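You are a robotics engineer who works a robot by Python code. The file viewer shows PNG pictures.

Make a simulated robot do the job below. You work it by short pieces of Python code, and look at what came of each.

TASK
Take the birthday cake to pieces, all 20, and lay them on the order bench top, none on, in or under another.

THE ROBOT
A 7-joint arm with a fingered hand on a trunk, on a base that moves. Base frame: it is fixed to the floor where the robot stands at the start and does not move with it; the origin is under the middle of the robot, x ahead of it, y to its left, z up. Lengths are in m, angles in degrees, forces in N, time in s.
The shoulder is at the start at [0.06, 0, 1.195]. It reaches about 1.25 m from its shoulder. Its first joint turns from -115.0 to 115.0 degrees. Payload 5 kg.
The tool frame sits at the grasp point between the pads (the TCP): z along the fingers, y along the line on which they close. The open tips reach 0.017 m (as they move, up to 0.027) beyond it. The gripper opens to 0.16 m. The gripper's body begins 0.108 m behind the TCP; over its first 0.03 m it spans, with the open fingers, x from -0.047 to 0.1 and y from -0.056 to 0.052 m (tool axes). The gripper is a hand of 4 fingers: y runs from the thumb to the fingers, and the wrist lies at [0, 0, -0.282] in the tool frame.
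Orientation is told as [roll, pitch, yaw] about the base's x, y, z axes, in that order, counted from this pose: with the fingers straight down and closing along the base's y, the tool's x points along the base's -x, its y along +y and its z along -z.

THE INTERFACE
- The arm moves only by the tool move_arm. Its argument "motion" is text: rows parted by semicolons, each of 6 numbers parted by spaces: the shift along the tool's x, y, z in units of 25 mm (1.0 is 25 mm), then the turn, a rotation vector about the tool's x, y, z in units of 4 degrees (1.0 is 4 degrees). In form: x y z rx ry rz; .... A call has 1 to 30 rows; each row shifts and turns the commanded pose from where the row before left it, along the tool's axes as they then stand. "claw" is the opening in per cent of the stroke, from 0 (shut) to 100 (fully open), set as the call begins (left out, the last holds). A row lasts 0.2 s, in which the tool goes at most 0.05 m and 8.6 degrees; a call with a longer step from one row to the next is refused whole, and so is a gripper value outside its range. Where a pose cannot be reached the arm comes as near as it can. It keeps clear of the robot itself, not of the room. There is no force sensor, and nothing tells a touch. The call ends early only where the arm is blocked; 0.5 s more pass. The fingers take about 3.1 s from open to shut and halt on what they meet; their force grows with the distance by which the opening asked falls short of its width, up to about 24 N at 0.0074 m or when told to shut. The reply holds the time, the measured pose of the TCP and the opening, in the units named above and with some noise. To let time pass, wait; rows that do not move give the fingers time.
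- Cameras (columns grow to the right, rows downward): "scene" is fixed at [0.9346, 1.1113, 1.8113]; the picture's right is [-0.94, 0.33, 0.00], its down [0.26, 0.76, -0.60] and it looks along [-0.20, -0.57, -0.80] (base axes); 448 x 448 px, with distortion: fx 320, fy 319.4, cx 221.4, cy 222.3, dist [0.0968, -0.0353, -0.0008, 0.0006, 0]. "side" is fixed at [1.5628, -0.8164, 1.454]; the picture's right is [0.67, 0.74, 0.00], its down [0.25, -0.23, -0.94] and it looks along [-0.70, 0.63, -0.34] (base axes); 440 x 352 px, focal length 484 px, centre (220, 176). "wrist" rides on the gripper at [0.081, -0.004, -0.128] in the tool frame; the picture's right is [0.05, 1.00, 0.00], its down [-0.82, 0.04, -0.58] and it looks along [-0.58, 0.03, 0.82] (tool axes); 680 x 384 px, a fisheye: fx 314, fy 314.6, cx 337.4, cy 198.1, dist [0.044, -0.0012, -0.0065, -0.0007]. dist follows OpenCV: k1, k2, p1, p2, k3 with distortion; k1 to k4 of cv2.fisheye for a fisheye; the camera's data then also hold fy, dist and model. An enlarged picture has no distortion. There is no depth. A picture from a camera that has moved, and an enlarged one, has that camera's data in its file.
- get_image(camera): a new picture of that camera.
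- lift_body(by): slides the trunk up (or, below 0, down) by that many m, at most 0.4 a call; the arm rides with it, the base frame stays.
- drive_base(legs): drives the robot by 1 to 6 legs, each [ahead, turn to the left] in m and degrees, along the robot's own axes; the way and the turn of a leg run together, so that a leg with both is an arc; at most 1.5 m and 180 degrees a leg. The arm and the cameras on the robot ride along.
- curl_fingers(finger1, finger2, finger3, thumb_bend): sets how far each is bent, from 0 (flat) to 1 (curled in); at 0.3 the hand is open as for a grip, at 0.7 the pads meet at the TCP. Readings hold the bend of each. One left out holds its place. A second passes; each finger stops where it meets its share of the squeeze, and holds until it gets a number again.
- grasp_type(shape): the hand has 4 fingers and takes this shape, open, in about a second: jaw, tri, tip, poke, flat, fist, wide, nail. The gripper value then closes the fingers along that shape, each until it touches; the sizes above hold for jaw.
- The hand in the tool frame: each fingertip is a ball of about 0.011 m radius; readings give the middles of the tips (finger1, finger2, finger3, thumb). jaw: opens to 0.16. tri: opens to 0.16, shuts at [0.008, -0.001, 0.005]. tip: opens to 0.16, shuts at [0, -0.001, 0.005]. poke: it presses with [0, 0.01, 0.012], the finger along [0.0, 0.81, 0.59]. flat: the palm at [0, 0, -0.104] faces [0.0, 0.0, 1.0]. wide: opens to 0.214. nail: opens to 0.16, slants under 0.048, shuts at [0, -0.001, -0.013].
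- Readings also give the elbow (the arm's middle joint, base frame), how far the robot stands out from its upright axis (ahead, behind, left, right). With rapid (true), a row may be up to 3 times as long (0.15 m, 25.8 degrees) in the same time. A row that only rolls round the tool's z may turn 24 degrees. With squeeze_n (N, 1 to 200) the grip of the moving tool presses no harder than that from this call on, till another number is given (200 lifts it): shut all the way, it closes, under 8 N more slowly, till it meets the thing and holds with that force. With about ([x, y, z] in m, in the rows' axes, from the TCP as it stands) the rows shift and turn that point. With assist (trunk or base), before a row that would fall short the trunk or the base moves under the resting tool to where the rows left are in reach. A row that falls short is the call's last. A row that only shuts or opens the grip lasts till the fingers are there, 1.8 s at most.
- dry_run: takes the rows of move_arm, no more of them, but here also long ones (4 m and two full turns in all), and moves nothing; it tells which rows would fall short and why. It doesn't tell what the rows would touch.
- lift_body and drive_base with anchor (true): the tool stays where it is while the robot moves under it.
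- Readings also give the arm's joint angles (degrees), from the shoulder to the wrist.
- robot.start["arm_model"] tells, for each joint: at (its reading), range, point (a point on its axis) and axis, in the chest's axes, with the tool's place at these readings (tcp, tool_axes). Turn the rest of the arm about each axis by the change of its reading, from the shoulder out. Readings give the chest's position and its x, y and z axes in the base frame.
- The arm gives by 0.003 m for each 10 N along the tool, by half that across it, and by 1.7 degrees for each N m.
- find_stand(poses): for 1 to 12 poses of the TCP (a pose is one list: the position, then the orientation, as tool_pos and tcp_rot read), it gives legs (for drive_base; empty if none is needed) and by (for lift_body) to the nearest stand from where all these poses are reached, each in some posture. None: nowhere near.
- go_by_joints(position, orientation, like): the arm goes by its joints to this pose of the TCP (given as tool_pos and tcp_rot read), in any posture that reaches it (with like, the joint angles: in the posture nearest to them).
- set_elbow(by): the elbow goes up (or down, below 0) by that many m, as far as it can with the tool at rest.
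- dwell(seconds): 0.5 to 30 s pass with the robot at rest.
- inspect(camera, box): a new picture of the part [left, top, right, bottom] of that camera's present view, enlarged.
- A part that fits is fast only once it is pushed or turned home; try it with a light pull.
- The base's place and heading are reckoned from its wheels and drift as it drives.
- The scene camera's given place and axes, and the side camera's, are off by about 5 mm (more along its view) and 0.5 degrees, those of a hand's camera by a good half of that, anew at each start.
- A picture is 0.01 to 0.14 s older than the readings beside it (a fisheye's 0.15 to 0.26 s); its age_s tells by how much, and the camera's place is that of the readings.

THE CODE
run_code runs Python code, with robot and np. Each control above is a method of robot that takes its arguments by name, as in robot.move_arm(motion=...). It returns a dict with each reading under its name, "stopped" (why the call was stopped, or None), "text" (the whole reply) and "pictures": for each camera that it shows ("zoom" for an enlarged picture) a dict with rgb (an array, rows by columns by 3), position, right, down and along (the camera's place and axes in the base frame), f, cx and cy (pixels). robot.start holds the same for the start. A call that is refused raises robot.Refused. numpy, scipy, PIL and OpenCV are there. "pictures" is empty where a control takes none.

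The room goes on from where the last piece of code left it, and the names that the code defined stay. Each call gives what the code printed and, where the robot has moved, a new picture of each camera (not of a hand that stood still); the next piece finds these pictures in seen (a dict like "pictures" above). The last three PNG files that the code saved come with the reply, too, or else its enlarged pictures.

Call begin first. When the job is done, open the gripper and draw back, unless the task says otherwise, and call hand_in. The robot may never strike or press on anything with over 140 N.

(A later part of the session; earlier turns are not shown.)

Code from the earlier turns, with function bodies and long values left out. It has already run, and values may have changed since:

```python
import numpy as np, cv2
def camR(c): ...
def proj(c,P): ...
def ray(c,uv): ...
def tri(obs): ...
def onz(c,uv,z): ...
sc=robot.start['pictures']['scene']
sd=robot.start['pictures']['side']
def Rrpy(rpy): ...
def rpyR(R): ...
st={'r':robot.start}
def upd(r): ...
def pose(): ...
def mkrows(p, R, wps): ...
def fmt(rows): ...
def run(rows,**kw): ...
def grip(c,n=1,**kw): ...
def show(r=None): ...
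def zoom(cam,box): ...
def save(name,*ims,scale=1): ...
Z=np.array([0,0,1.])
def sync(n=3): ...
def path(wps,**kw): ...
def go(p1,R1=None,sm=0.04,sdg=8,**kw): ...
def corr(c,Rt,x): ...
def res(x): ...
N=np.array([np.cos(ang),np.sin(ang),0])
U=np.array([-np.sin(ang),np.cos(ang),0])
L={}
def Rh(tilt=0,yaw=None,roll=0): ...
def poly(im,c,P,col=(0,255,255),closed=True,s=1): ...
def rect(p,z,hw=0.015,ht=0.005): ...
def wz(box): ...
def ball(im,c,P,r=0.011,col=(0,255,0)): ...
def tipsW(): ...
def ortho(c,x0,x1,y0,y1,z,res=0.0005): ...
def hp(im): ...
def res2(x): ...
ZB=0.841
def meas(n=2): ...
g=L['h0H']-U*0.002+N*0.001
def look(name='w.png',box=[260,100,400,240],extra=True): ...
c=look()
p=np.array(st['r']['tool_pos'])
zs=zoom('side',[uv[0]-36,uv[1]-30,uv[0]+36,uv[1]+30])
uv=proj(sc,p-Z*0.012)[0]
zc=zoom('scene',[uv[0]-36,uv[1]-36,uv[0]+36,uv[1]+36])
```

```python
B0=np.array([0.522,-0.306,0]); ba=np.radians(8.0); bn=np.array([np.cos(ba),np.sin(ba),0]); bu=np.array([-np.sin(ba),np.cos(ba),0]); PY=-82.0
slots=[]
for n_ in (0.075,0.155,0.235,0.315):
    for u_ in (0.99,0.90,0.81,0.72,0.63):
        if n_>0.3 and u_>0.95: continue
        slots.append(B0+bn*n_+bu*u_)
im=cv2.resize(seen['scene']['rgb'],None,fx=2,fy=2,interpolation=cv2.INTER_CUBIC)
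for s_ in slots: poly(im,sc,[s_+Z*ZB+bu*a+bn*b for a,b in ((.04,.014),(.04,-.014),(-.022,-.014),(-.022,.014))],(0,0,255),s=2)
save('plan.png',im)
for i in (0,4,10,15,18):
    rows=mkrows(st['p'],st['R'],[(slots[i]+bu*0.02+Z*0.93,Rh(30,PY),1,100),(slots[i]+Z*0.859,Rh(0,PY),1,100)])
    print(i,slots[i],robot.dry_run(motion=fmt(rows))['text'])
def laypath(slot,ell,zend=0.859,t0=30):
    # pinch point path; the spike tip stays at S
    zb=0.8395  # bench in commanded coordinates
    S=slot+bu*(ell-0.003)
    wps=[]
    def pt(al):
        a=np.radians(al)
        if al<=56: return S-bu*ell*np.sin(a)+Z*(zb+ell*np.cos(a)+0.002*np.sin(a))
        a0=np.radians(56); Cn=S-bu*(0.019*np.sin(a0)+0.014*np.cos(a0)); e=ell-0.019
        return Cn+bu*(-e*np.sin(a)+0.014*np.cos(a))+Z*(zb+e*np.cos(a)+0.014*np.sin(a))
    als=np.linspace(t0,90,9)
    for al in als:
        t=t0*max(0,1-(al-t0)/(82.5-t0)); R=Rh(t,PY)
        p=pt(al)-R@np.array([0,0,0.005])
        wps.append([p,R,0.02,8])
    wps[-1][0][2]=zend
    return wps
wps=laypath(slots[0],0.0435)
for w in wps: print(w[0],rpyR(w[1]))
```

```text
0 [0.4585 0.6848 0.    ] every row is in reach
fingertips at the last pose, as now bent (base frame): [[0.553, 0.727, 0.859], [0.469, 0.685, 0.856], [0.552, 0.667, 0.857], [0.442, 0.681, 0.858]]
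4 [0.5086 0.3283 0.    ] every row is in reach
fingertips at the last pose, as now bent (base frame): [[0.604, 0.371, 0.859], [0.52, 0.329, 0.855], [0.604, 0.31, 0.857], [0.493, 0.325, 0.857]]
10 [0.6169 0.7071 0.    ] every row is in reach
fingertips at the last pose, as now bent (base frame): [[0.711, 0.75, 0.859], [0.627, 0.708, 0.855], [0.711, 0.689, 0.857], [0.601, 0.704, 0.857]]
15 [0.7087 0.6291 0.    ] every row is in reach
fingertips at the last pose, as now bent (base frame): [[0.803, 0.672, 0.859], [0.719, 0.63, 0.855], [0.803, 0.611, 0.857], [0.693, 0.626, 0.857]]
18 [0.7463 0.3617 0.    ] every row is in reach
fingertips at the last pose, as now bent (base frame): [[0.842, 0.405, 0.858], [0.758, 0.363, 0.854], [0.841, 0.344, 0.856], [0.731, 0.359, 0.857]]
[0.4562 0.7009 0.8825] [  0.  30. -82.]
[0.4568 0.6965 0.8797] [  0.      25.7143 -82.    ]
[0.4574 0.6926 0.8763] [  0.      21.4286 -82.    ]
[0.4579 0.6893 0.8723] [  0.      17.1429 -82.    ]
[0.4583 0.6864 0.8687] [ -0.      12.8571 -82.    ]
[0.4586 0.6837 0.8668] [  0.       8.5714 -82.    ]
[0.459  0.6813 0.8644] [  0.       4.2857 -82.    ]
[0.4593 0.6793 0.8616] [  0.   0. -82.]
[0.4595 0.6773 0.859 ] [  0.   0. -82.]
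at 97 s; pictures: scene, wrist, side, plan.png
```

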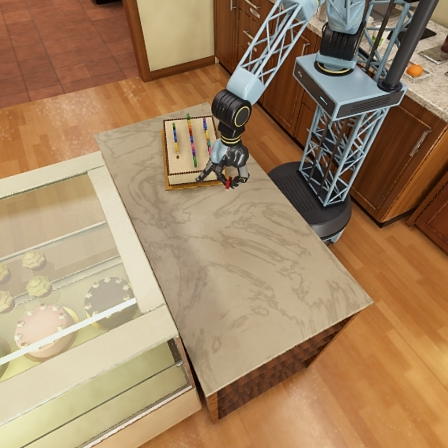

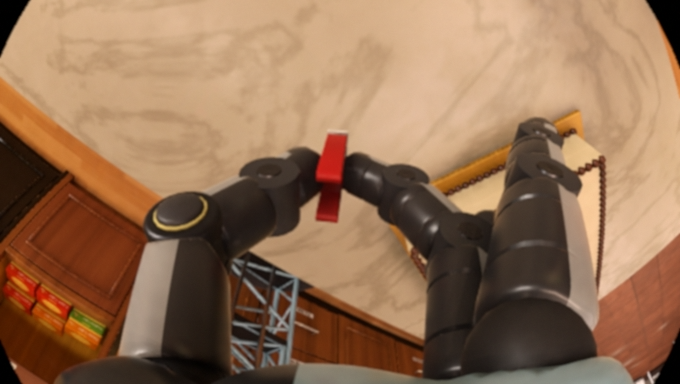

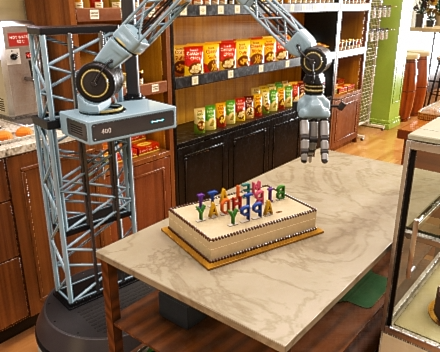

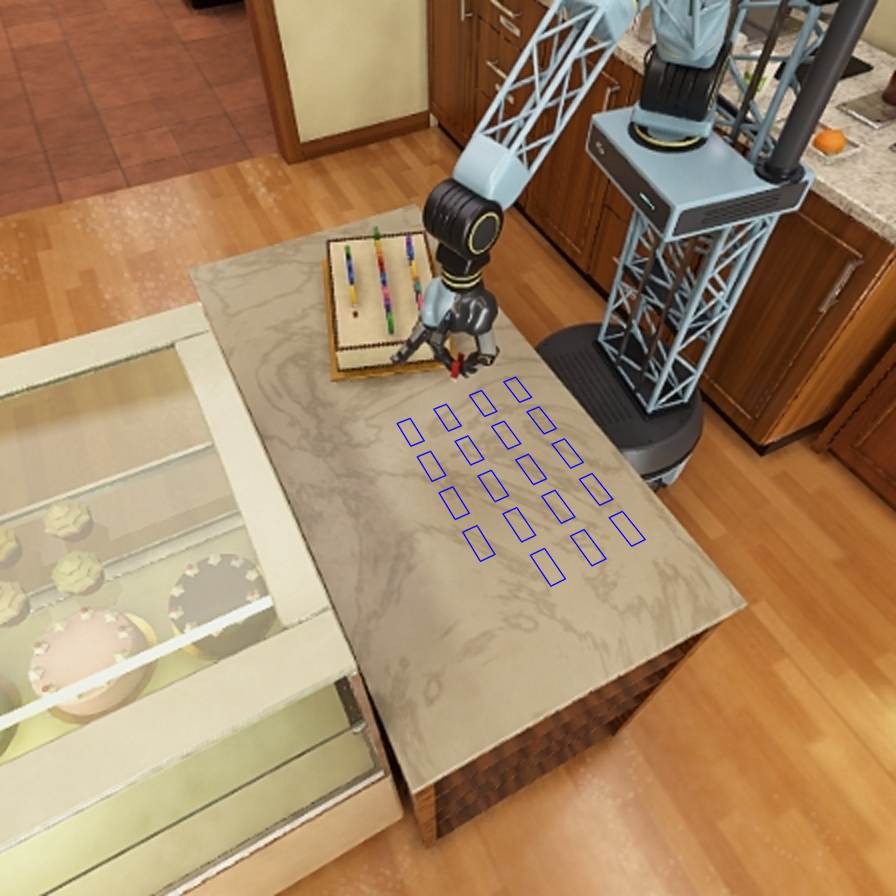

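```python
slots=[s_+bn*0.008 for s_ in slots]
wps=laypath(slots[0],0.0435)
go(wps[0][0]+Z*0.06,wps[0][1]); go(wps[0][0]+Z*0.008,sm=0.015); 
r=go(wps[0][0],sm=0.004,claw=0,squeeze_n=6); show(); print(st['p'])
look('w1.png')
r=path(wps[1:5]); show(); print(st['p'])
look('w2.png')
```

```text
t 102.2 pos [0.46, 0.7003, 0.8842] rot [-0.4, 30.2, -82.1] open 0.0056 j [-36.3, 52.2, 23.5, 96.5, 18.6, 14.5, 22.6] 
   tips [[0.0303, 0.1032, 0.0021], [-0.0006, 0.0143, 0.0056], [-0.0301, 0.0945, 0.0035], [-0.0003, -0.014, 0.0038]] bend [0.18, 0.68, 0.27, 0.69]
[0.4641 0.702  0.8825]
t 103.7 pos [0.4632, 0.6867, 0.8718] rot [-0.2, 12.8, -81.9] open 0.0031 j [-54.7, 51.6, 2.7, 88.4, 12.7, 31.0, 37.8] 
   tips [[0.0303, 0.1032, 0.0021], [-0.0007, 0.0107, 0.0053], [-0.0297, 0.0949, 0.0039], [0.0002, -0.0121, 0.0043]] bend [0.18, 0.7, 0.27, 0.7]
[0.4662 0.6875 0.8687]
at 104 s; pictures: scene, wrist, side, w1.png, w2.png
```

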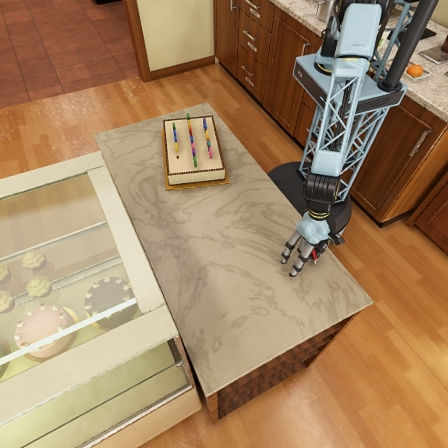

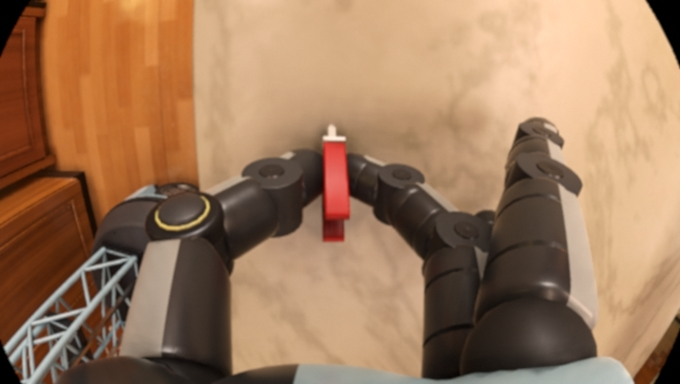

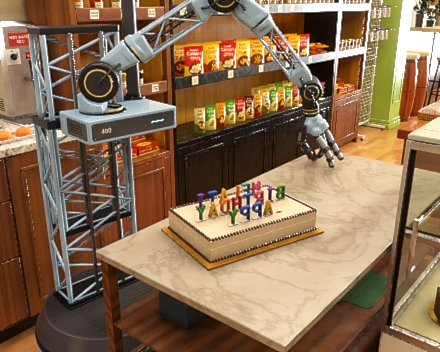

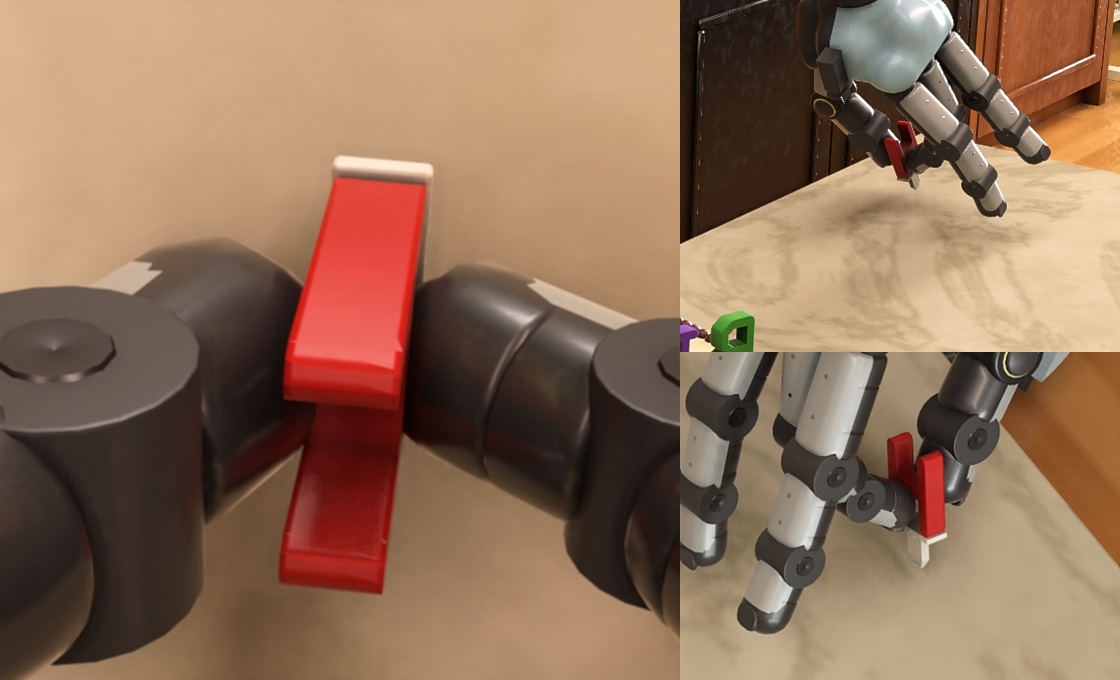

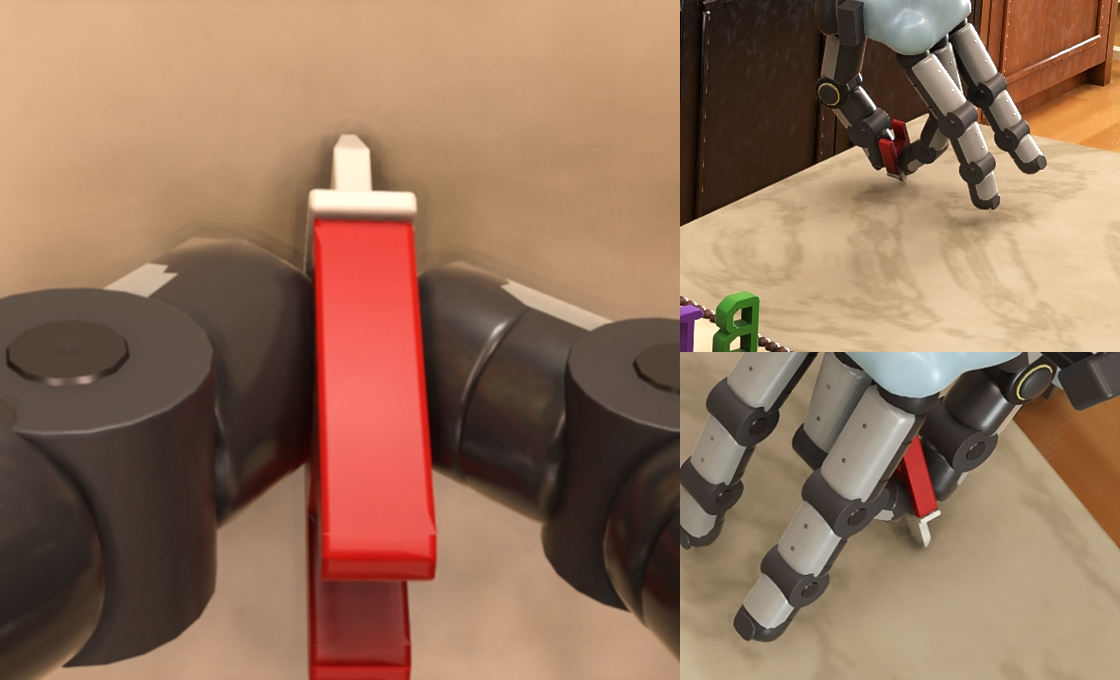

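```python
r=path(wps[5:]); show(); print(st['p'])
look('w1.png')
r=grip(18,3); show()
look('w2.png')
r=go(st['p']+Z*0.05,sm=0.012); show()
look('w3.png',box=[240,40,420,220])
```

```text
t 105.0 pos [0.4635, 0.6769, 0.8627] rot [0.0, 0.3, -82.0] open 0.0024 j [-62.7, 55.3, -5.8, 80.6, 7.2, 44.2, 46.3] 
   tips [[0.03, 0.11, -0.0029], [0.0001, 0.0111, 0.006], [-0.0304, 0.0994, 0.0024], [0.0002, -0.0121, 0.0043]] bend [0.13, 0.7, 0.24, 0.7]
[0.4675 0.6784 0.859 ]
t 107.1 pos [0.4636, 0.6778, 0.8604] rot [0.0, 0.2, -82.0] open 0.0293 j [-62.7, 55.5, -5.8, 80.5, 7.2, 44.2, 46.3] 
   tips [[0.0295, 0.1195, -0.0105], [0.0005, 0.0249, 0.0062], [-0.0308, 0.1242, -0.0147], [-0.0006, -0.0271, 0.0033]] bend [0.04, 0.63, 0.02, 0.63]
t 108.6 pos [0.4647, 0.6761, 0.9103] rot [0.0, 0.2, -82.0] open 0.0293 j [-62.9, 51.8, -6.1, 80.9, 6.8, 47.6, 46.6] 
   tips [[0.0301, 0.123, -0.0127], [0.0005, 0.0249, 0.0062], [-0.0308, 0.1242, -0.0147], [-0.0006, -0.0271, 0.0033]] bend [0.02, 0.63, 0.02, 0.63]
at 109 s; pictures: scene, wrist, side, w1.png, w2.png, w3.png
```

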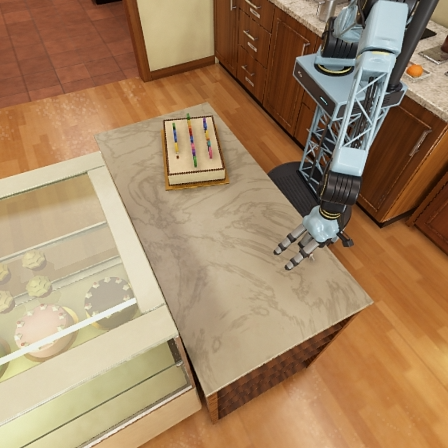

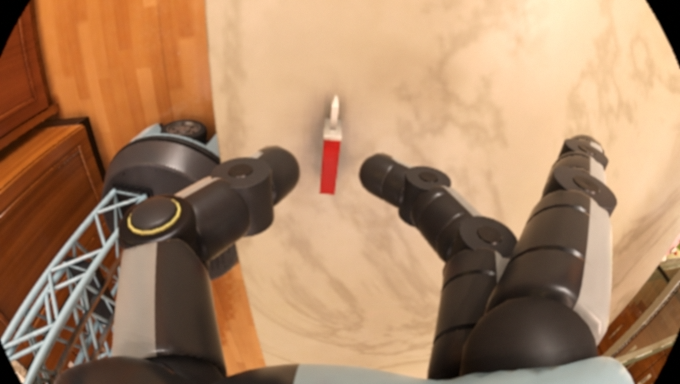

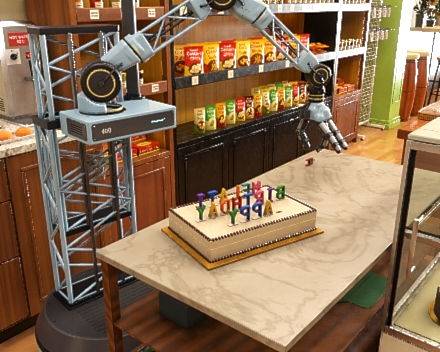

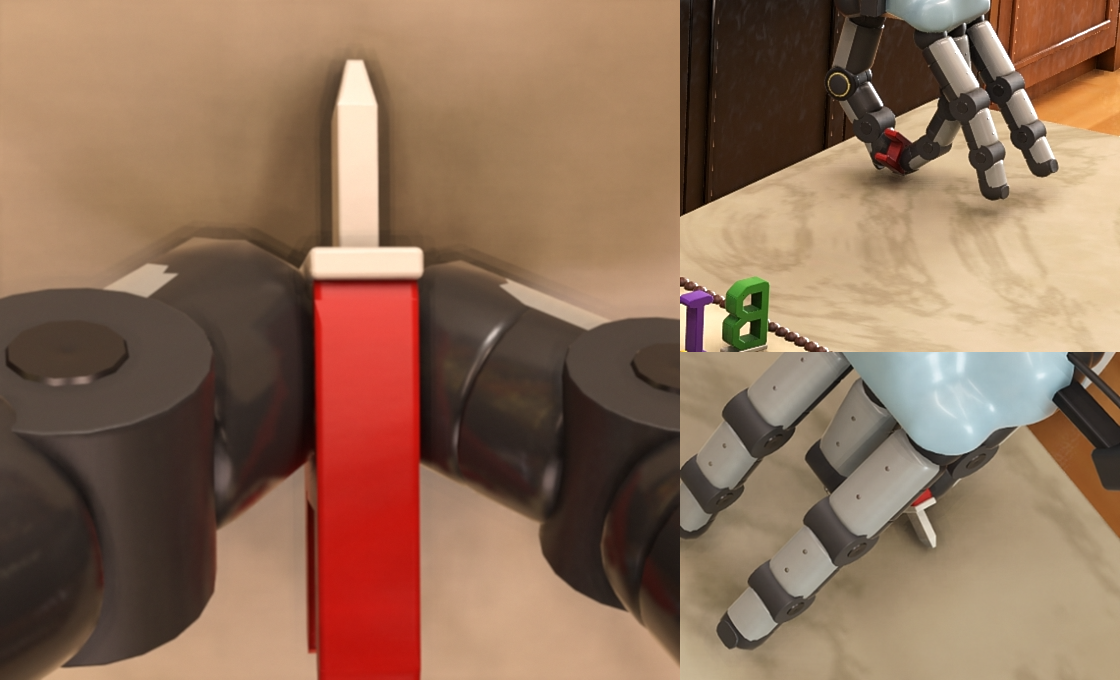

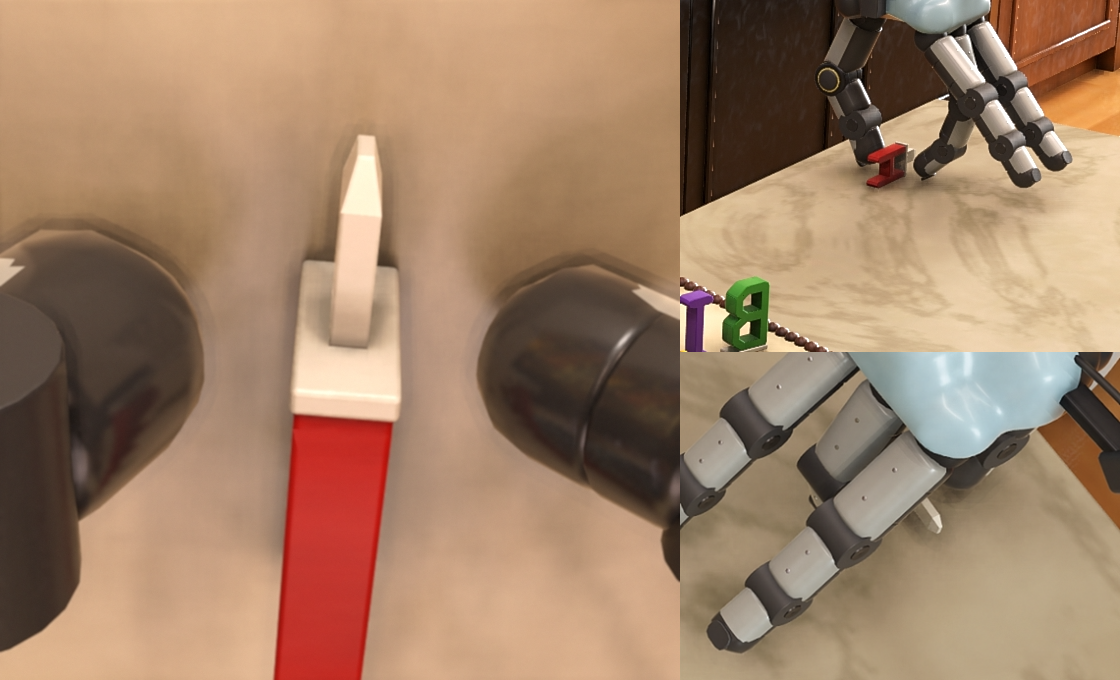

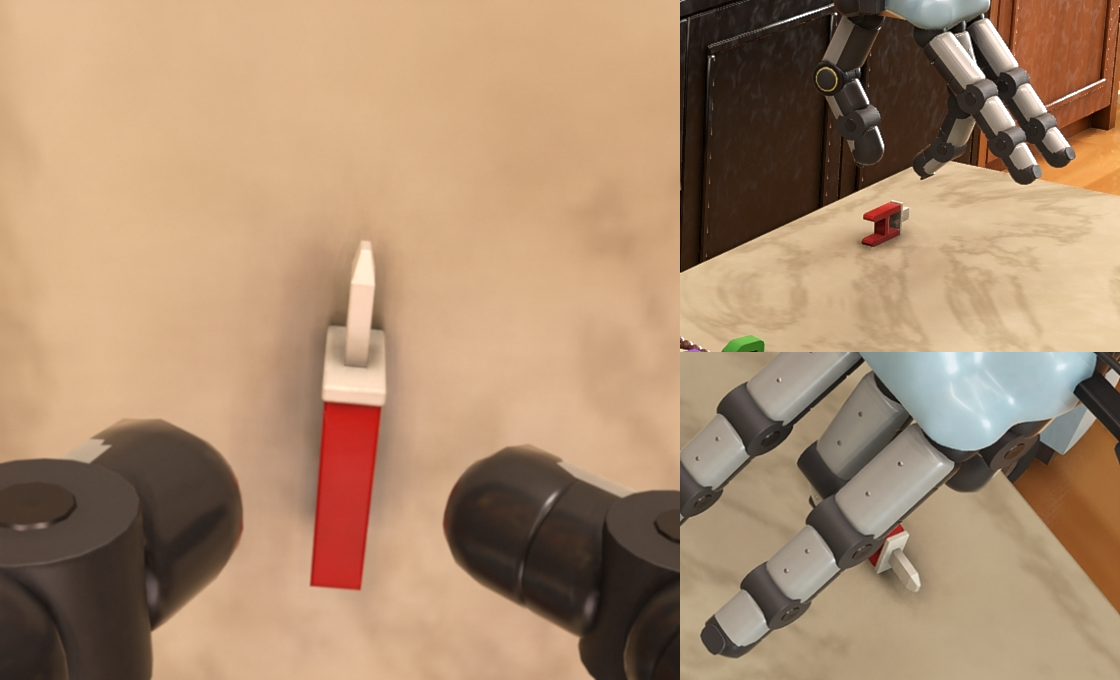

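```python
GP={'H':(0,0.934),'A':(0,0.932),'P':(0,0.936),'Y':(0,0.9265),'T':(0,0.940),'I':(0,0.940),'B':(0.0005,0.936),'R':(0.0005,0.936),'D':(0.0005,0.933),'M':(0,0.931),'E':(0.002,0.9355),'L':(0.0103,0.935)}
OFF=-U*0.002-N*0.0005
shots=[]
def snap(box=[265,95,395,235]):
    c=wz(box); shots.append(cv2.resize(c['rgb'],(340,340),interpolation=cv2.INTER_AREA)); return c
def snaps(cam='side',hw=30):
    p=np.array(st['r']['tool_pos']); base=sd if cam=='side' else sc
    uv=proj(base,p-Z*0.015)[0]; z=zoom(cam,[uv[0]-hw,uv[1]-hw*.8,uv[0]+hw,uv[1]+hw*.8])['rgb']
    h,w=z.shape[:2]; z=z[:,(w-h)//2:(w-h)//2+h] if w>h else z
    shots.append(cv2.resize(z,(340,340),interpolation=cv2.INTER_AREA))
def sheet(name='s.png',n=4):
    ims=list(shots); shots.clear()
    while len(ims)%n: ims.append(np.zeros((340,340,3),np.uint8))
    save(name,np.vstack([np.hstack(ims[i:i+n]) for i in range(0,len(ims),n)]))
def approach(k):
    du,h=GP[k[-1]]; g=L[k]+U*du+OFF
    p=st['p'].copy(); wps=[]
    if p[2]<1.0: wps.append((np.r_[p[:2],1.0],st['R'],0.04,8))
    wps+=[(g+Z*1.0,Rh(),0.045,8),(g+Z*0.975,Rh(),0.02,8)]
    path(wps,claw=15)
    go(g+Z*(h+0.004),sm=0.012)
    return g,h
def pull(k,g,h,sq=10):
    r=grip(0,4,squeeze_n=sq); o1=r['opening']
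    print(k,'pinch',r['tool_pos'],'open',o1,r['fingertips'][1],r['fingertips'][3])
    if not(0.0008<o1<0.012): snap(); sheet(); raise RuntimeError('bad pinch')
    r=path([(g+Z*(h+0.004+0.012),Rh(),0.003,8),(g+Z*(h+0.004+0.032),Rh(),0.005,8)])
    snap(); snaps(); print('   lifted, open',r['opening'])
    if r['opening']<0.0005: sheet(); raise RuntimeError('lost')
    go(g+Z*1.025,sm=0.02)
def lay(k,slot,sq=6):
    du,h=GP[k[-1]]; ell=h-0.885
    wps=laypath(slot,ell)
    p0,R0_=wps[0][:2]
    r=path([(np.r_[p0[:2],1.025],Rh(10,PY),0.04,8),(p0+Z*0.04,R0_,0.03,6),(p0+Z*0.008,R0_,0.016,6)])
    snap()
    r=path([(p0,R0_,0.004,6)]+wps[1:],claw=0,squeeze_n=sq)
    print('   down',r['tool_pos'],'cmd z',round(st['p'][2],4),'open',r['opening'])
    snap()
    grip(18,3); snap()
    go(st['p']+Z*0.06,sm=0.015); snap([250,50,410,210]); snaps()
done={'h0H':0}
k='h1A'; g,h=approach(k); snap(); pull(k,g,h); sheet()
```

```text
h1A pinch [0.7704, 0.0758, 0.9374] open 0.005 [0.0006, 0.0125, 0.0057] [0.0005, -0.0141, 0.004]
   lifted, open 0.0049
at 119 s; pictures: scene, wrist, side, s.png
```

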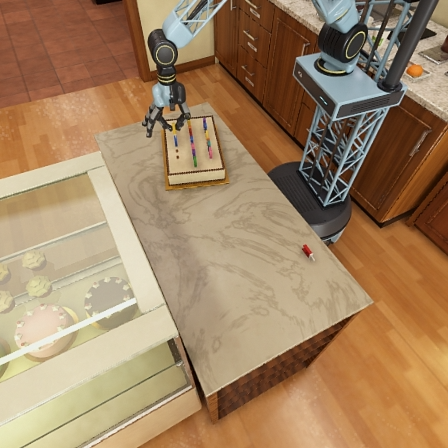

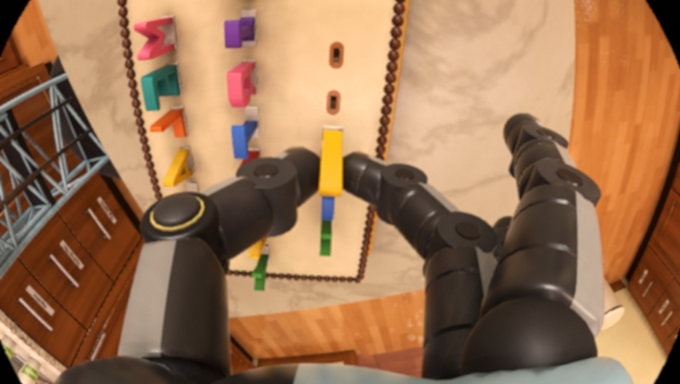

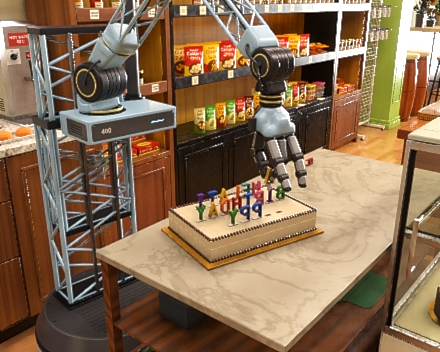

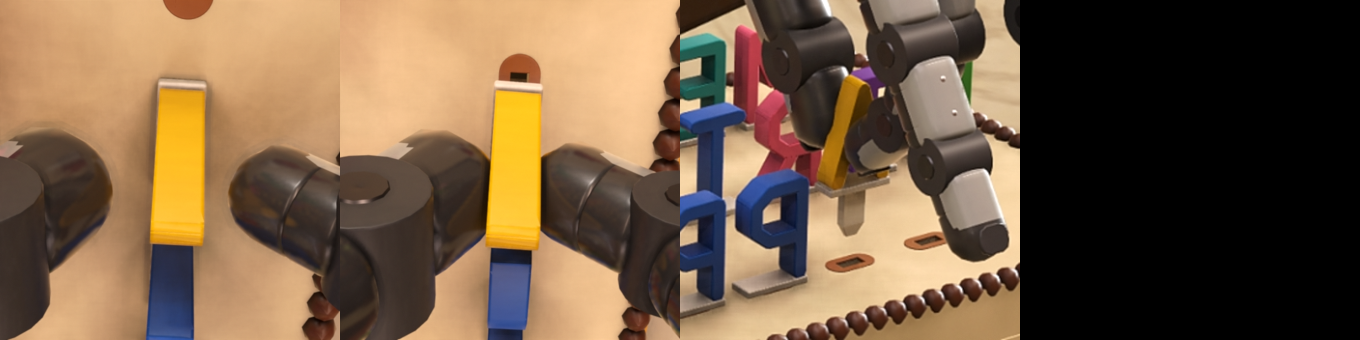

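```python
show(); lay(k,slots[1]); done[k]=1; sheet(n=5); show()
```

```text
t 119.5 pos [0.7708, 0.0771, 1.0264] rot [0.2, 0.3, -99.5] open 0.0049 j [-15.8, 37.2, -13.7, 93.3, 10.9, 50.6, 7.4] 
   tips [[0.03, 0.0953, 0.0039], [0.0006, 0.0125, 0.0057], [-0.0304, 0.1073, -0.0013], [0.0005, -0.0141, 0.004]] bend [0.26, 0.69, 0.15, 0.69]
   down [0.4763, 0.5876, 0.8594] cmd z 0.859 open 0.006
t 130.4 pos [0.4777, 0.5879, 0.9221] rot [-0.1, 0.2, -81.9] open 0.0297 j [-66.4, 46.1, -17.1, 93.4, 18.2, 43.2, 32.8] 
   tips [[0.0307, 0.1238, -0.0144], [0.0003, 0.0255, 0.0057], [-0.0303, 0.1211, -0.0119], [-0.0006, -0.0266, 0.0046]] bend [0.02, 0.63, 0.03, 0.62]
at 130 s; pictures: scene, wrist, side, s.png
```

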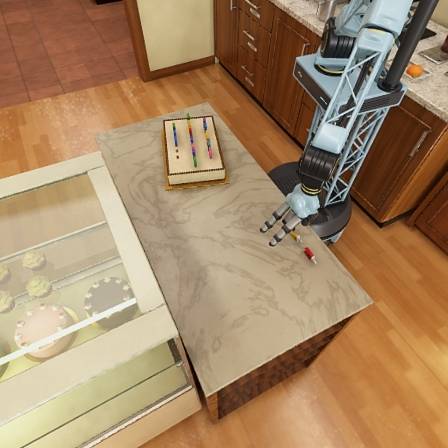

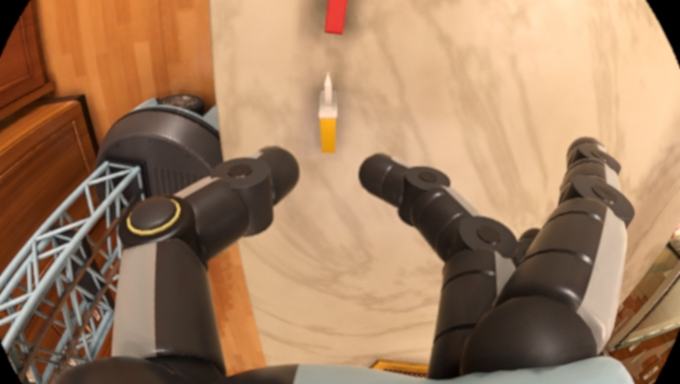

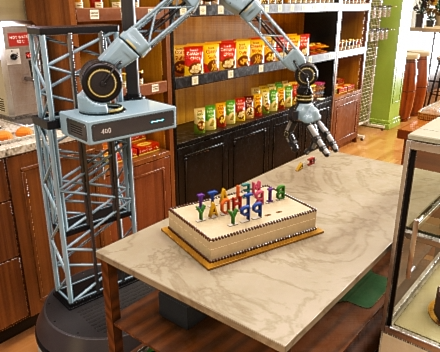

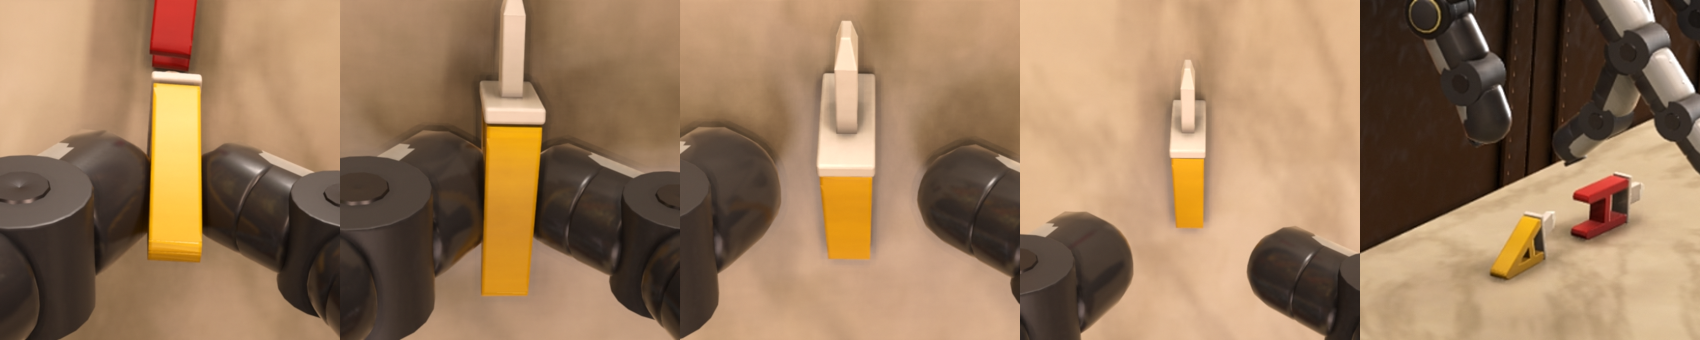

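```python
def do(k,i):
    g,h=approach(k); snap(); pull(k,g,h); lay(k,slots[i]); done[k]=i
    print('   j',st['r']['joint angles'],'t',st['r']['time'])
do('h2P',2); sheet('s1.png')
do('h3P',3); sheet('s2.png')
```

```text
h2P pinch [0.7642, 0.0393, 0.9389] open 0.0059 [-0.0001, 0.0109, 0.0058] [0.0003, -0.0153, 0.0033]
   lifted, open 0.0047
   down [0.4913, 0.4987, 0.8628] cmd z 0.859 open 0.0029
   j [-69.6, 43.5, -27.5, 104.0, 30.0, 40.1, 17.1] t 151.2
h3P pinch [0.7581, 0.0005, 0.9406] open 0.006 [0.0002, 0.0115, 0.0061] [0.0001, -0.0142, 0.0038]
   lifted, open 0.0059
   down [0.5017, 0.4094, 0.8617] cmd z 0.859 open 0.004
   j [-69.6, 41.2, -34.3, 112.9, 37.7, 37.7, 2.7] t 170.9
at 171 s; pictures: scene, wrist, side, s1.png, s2.png
```

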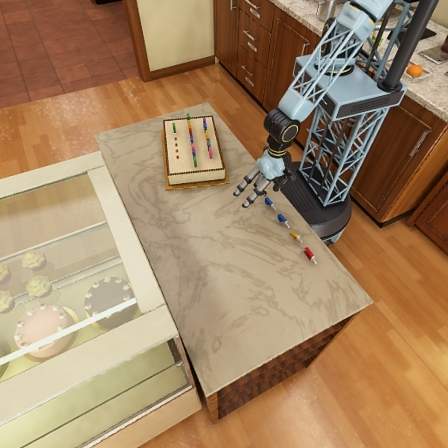

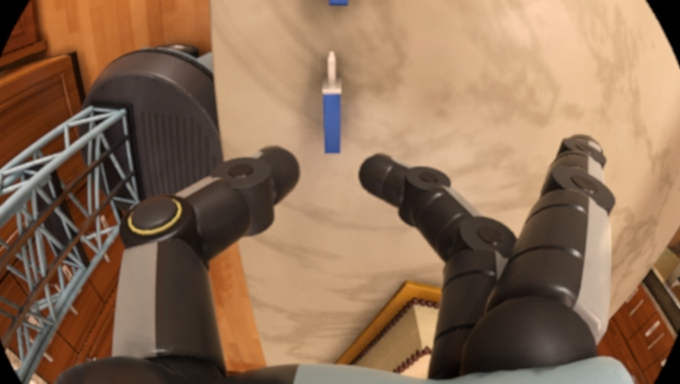

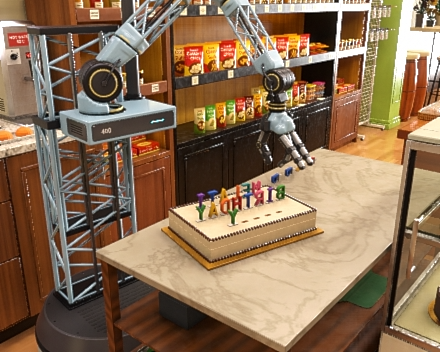

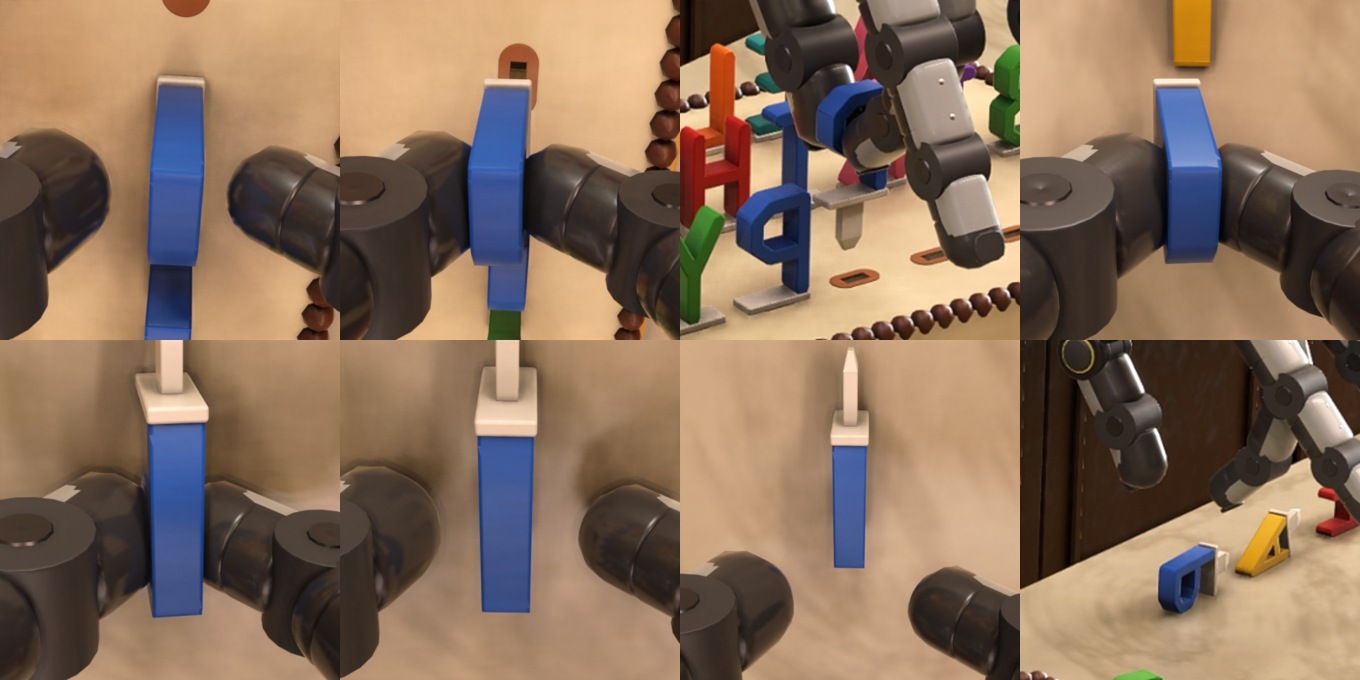

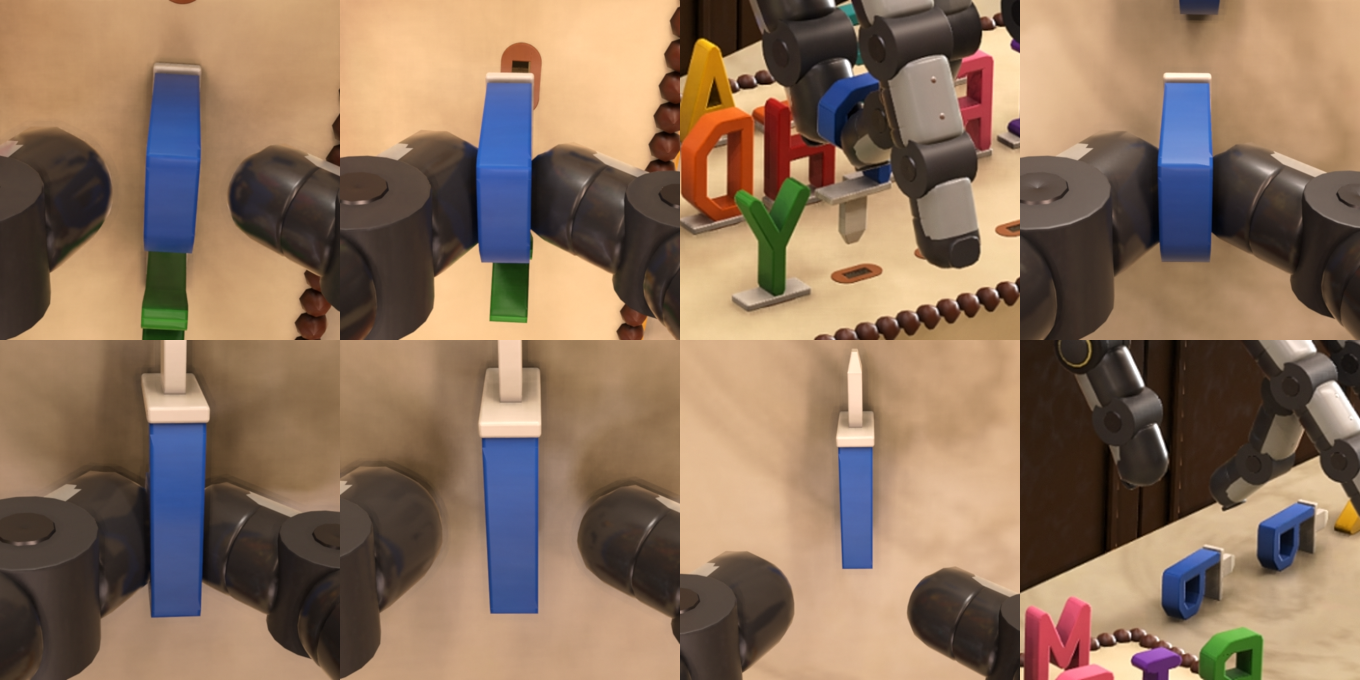

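```python
go(np.r_[st['p'][:2],1.0])
print(st['r']['elbow']); r=upd(robot.set_elbow(by=0.05)); print(r['text'][:60],r['elbow'],r['joint angles'],r['tool_pos'],st['p'])
k='h4Y'; g,h=approach(k); snap(); snaps(); pull(k,g,h); sheet()
```

```text
[0.173, 0.2954, 1.5863]
time: 173.7
tool_pos: [0.5033, 0.4099, 0.9995]
tcp_rot: [-0. [0.2374, 0.2222, 1.6066] [-53.2, 29.5, -13.0, 111.8, 10.1, 40.0, 25.8] [0.5033, 0.4099, 0.9995] [0.505 0.411 1.   ]
h4Y pinch [0.7513, -0.0358, 0.931] open 0.0071 [-0.0005, 0.0115, 0.0051] [-0.0002, -0.0164, 0.0045]
   lifted, open 0.0066
at 184 s; pictures: scene, wrist, side, s.png
```

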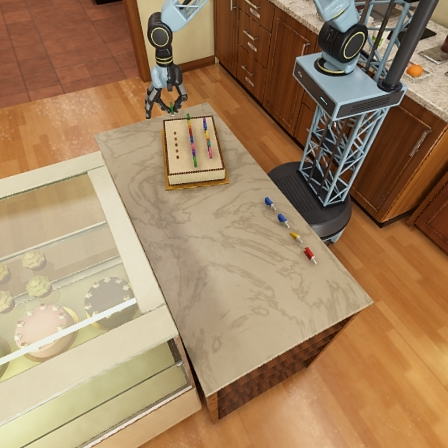

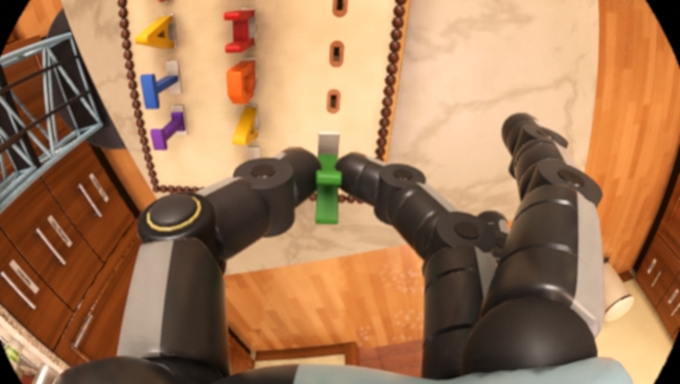

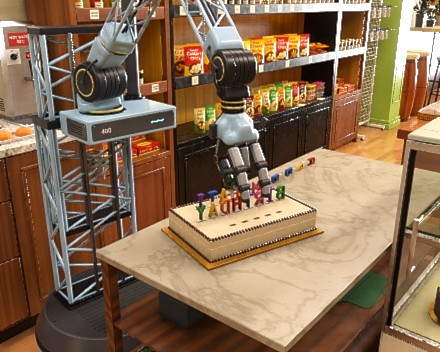

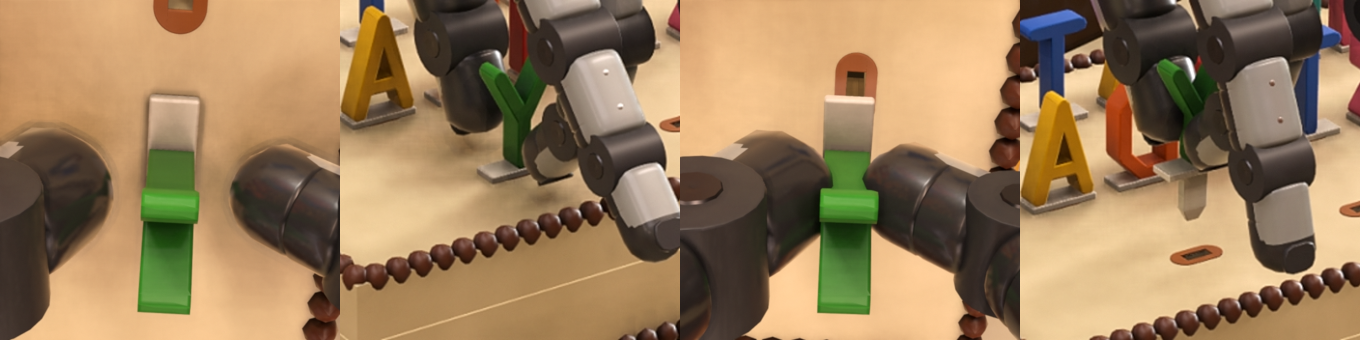

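```python
lay(k,slots[4],sq=8); done[k]=4
k='b0B'; g,h=approach(k); snap(); snaps(); snaps('scene'); sheet(); show()
```

```text
down [0.5156, 0.3203, 0.8607] cmd z 0.859 open 0.0053
t 197.4 pos [0.7206, 0.1821, 0.9419] rot [0.0, -0.3, -99.7] open 0.0231 j [-40.7, 46.0, -35.5, 99.4, 34.8, 46.3, -1.7] 
   tips [[0.0297, 0.1245, -0.0144], [0.0005, 0.0211, 0.0061], [-0.0301, 0.1245, -0.0153], [0.0, -0.0245, 0.0036]] bend [0.01, 0.64, 0.01, 0.64]
at 197 s; pictures: scene, wrist, side, s.png
```

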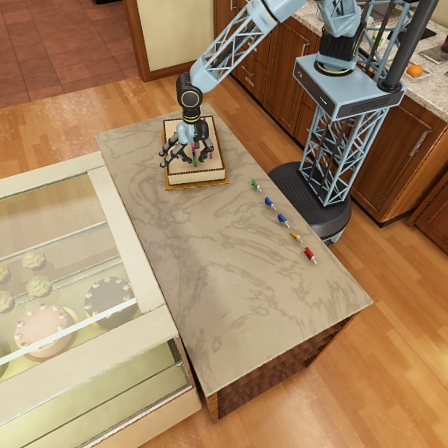

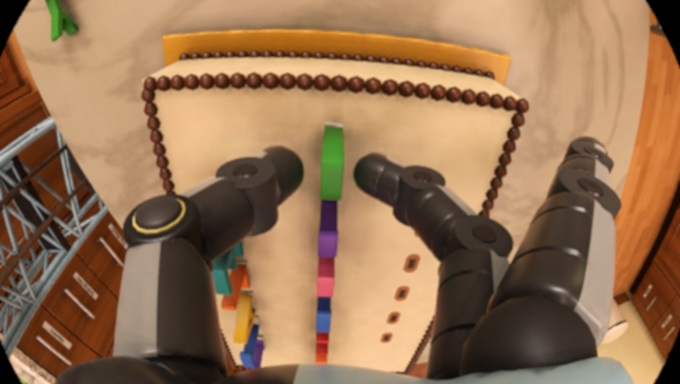

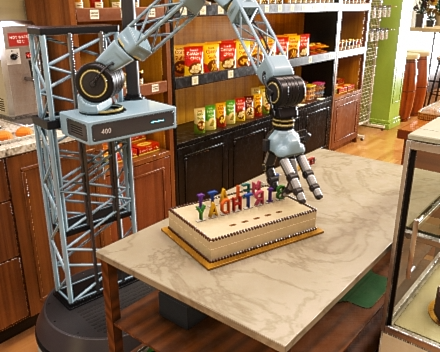

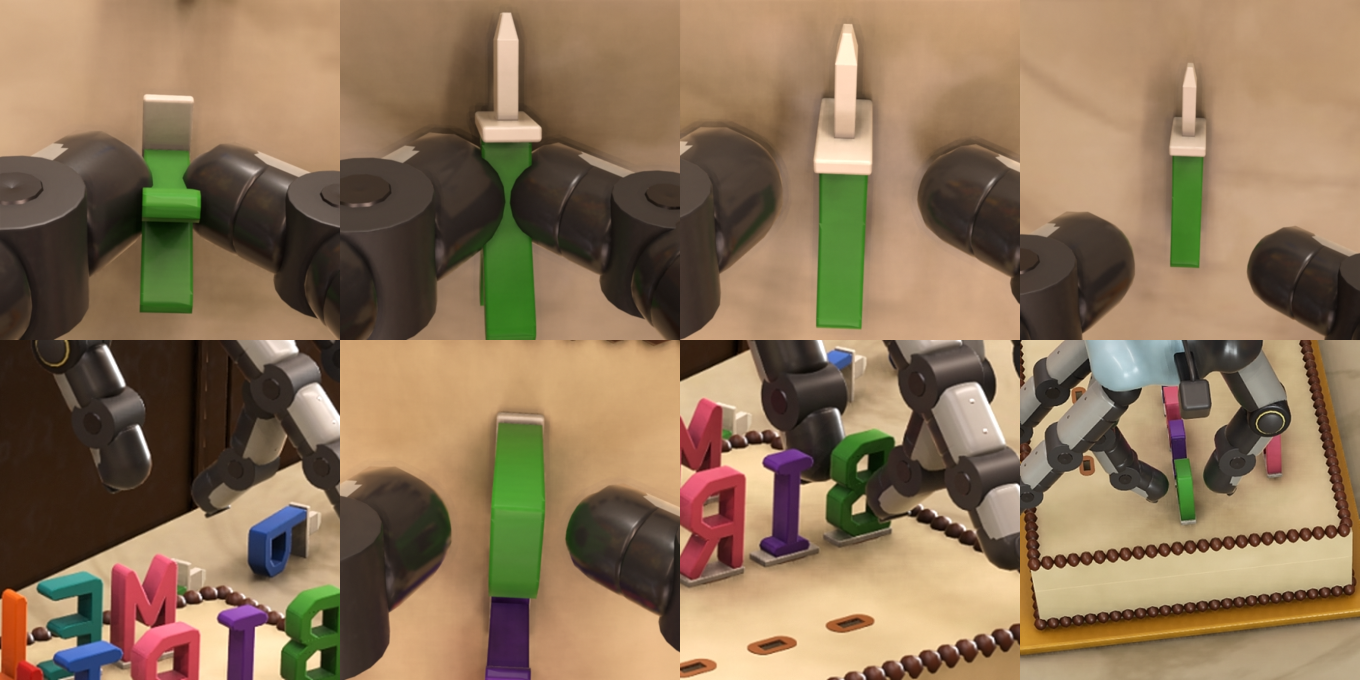

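```python
def elbow_fix():
    if abs(st['r']['joint angles'][2])>18:
        r=upd(robot.set_elbow(by=0.06)); print('   elbow',r['elbow'],r['joint angles'],np.array(r['tool_pos'])-st['p'])
pull(k,g,h); elbow_fix(); lay(k,slots[5]); done[k]=5; snaps('scene'); sheet('s1.png')
k='b1I'; g,h=approach(k); snap(); snaps(); pull(k,g,h); sheet('s2.png'); show()
```

```text
b0B pinch [0.7207, 0.1821, 0.9417] open 0.0064 [0.0004, 0.0128, 0.0063] [-0.0002, -0.0146, 0.0037]
   lifted, open 0.0064
   elbow [0.3472, 0.1418, 1.5813] [-29.1, 35.3, -18.7, 98.1, 13.9, 49.0, 14.1] [-0.0021 -0.0018  0.0001]
   down [0.5451, 0.6882, 0.8595] cmd z 0.859 open 0.0033
b1I pinch [0.7139, 0.1438, 0.946] open 0.0053 [-0.0002, 0.0132, 0.0063] [-0.0001, -0.0152, 0.0036]
   lifted, open 0.0053
t 224.5 pos [0.7138, 0.1431, 1.0264] rot [0.0, 0.0, -99.7] open 0.0053 j [-27.7, 34.1, -20.5, 100.8, 15.4, 47.9, 9.7] 
   tips [[0.0304, 0.0943, 0.0048], [-0.0002, 0.0132, 0.0063], [-0.0299, 0.0956, 0.0049], [-0.0001, -0.0152, 0.0036]] bend [0.27, 0.69, 0.27, 0.69]
at 224 s; pictures: scene, wrist, side, s1.png, s2.png
```

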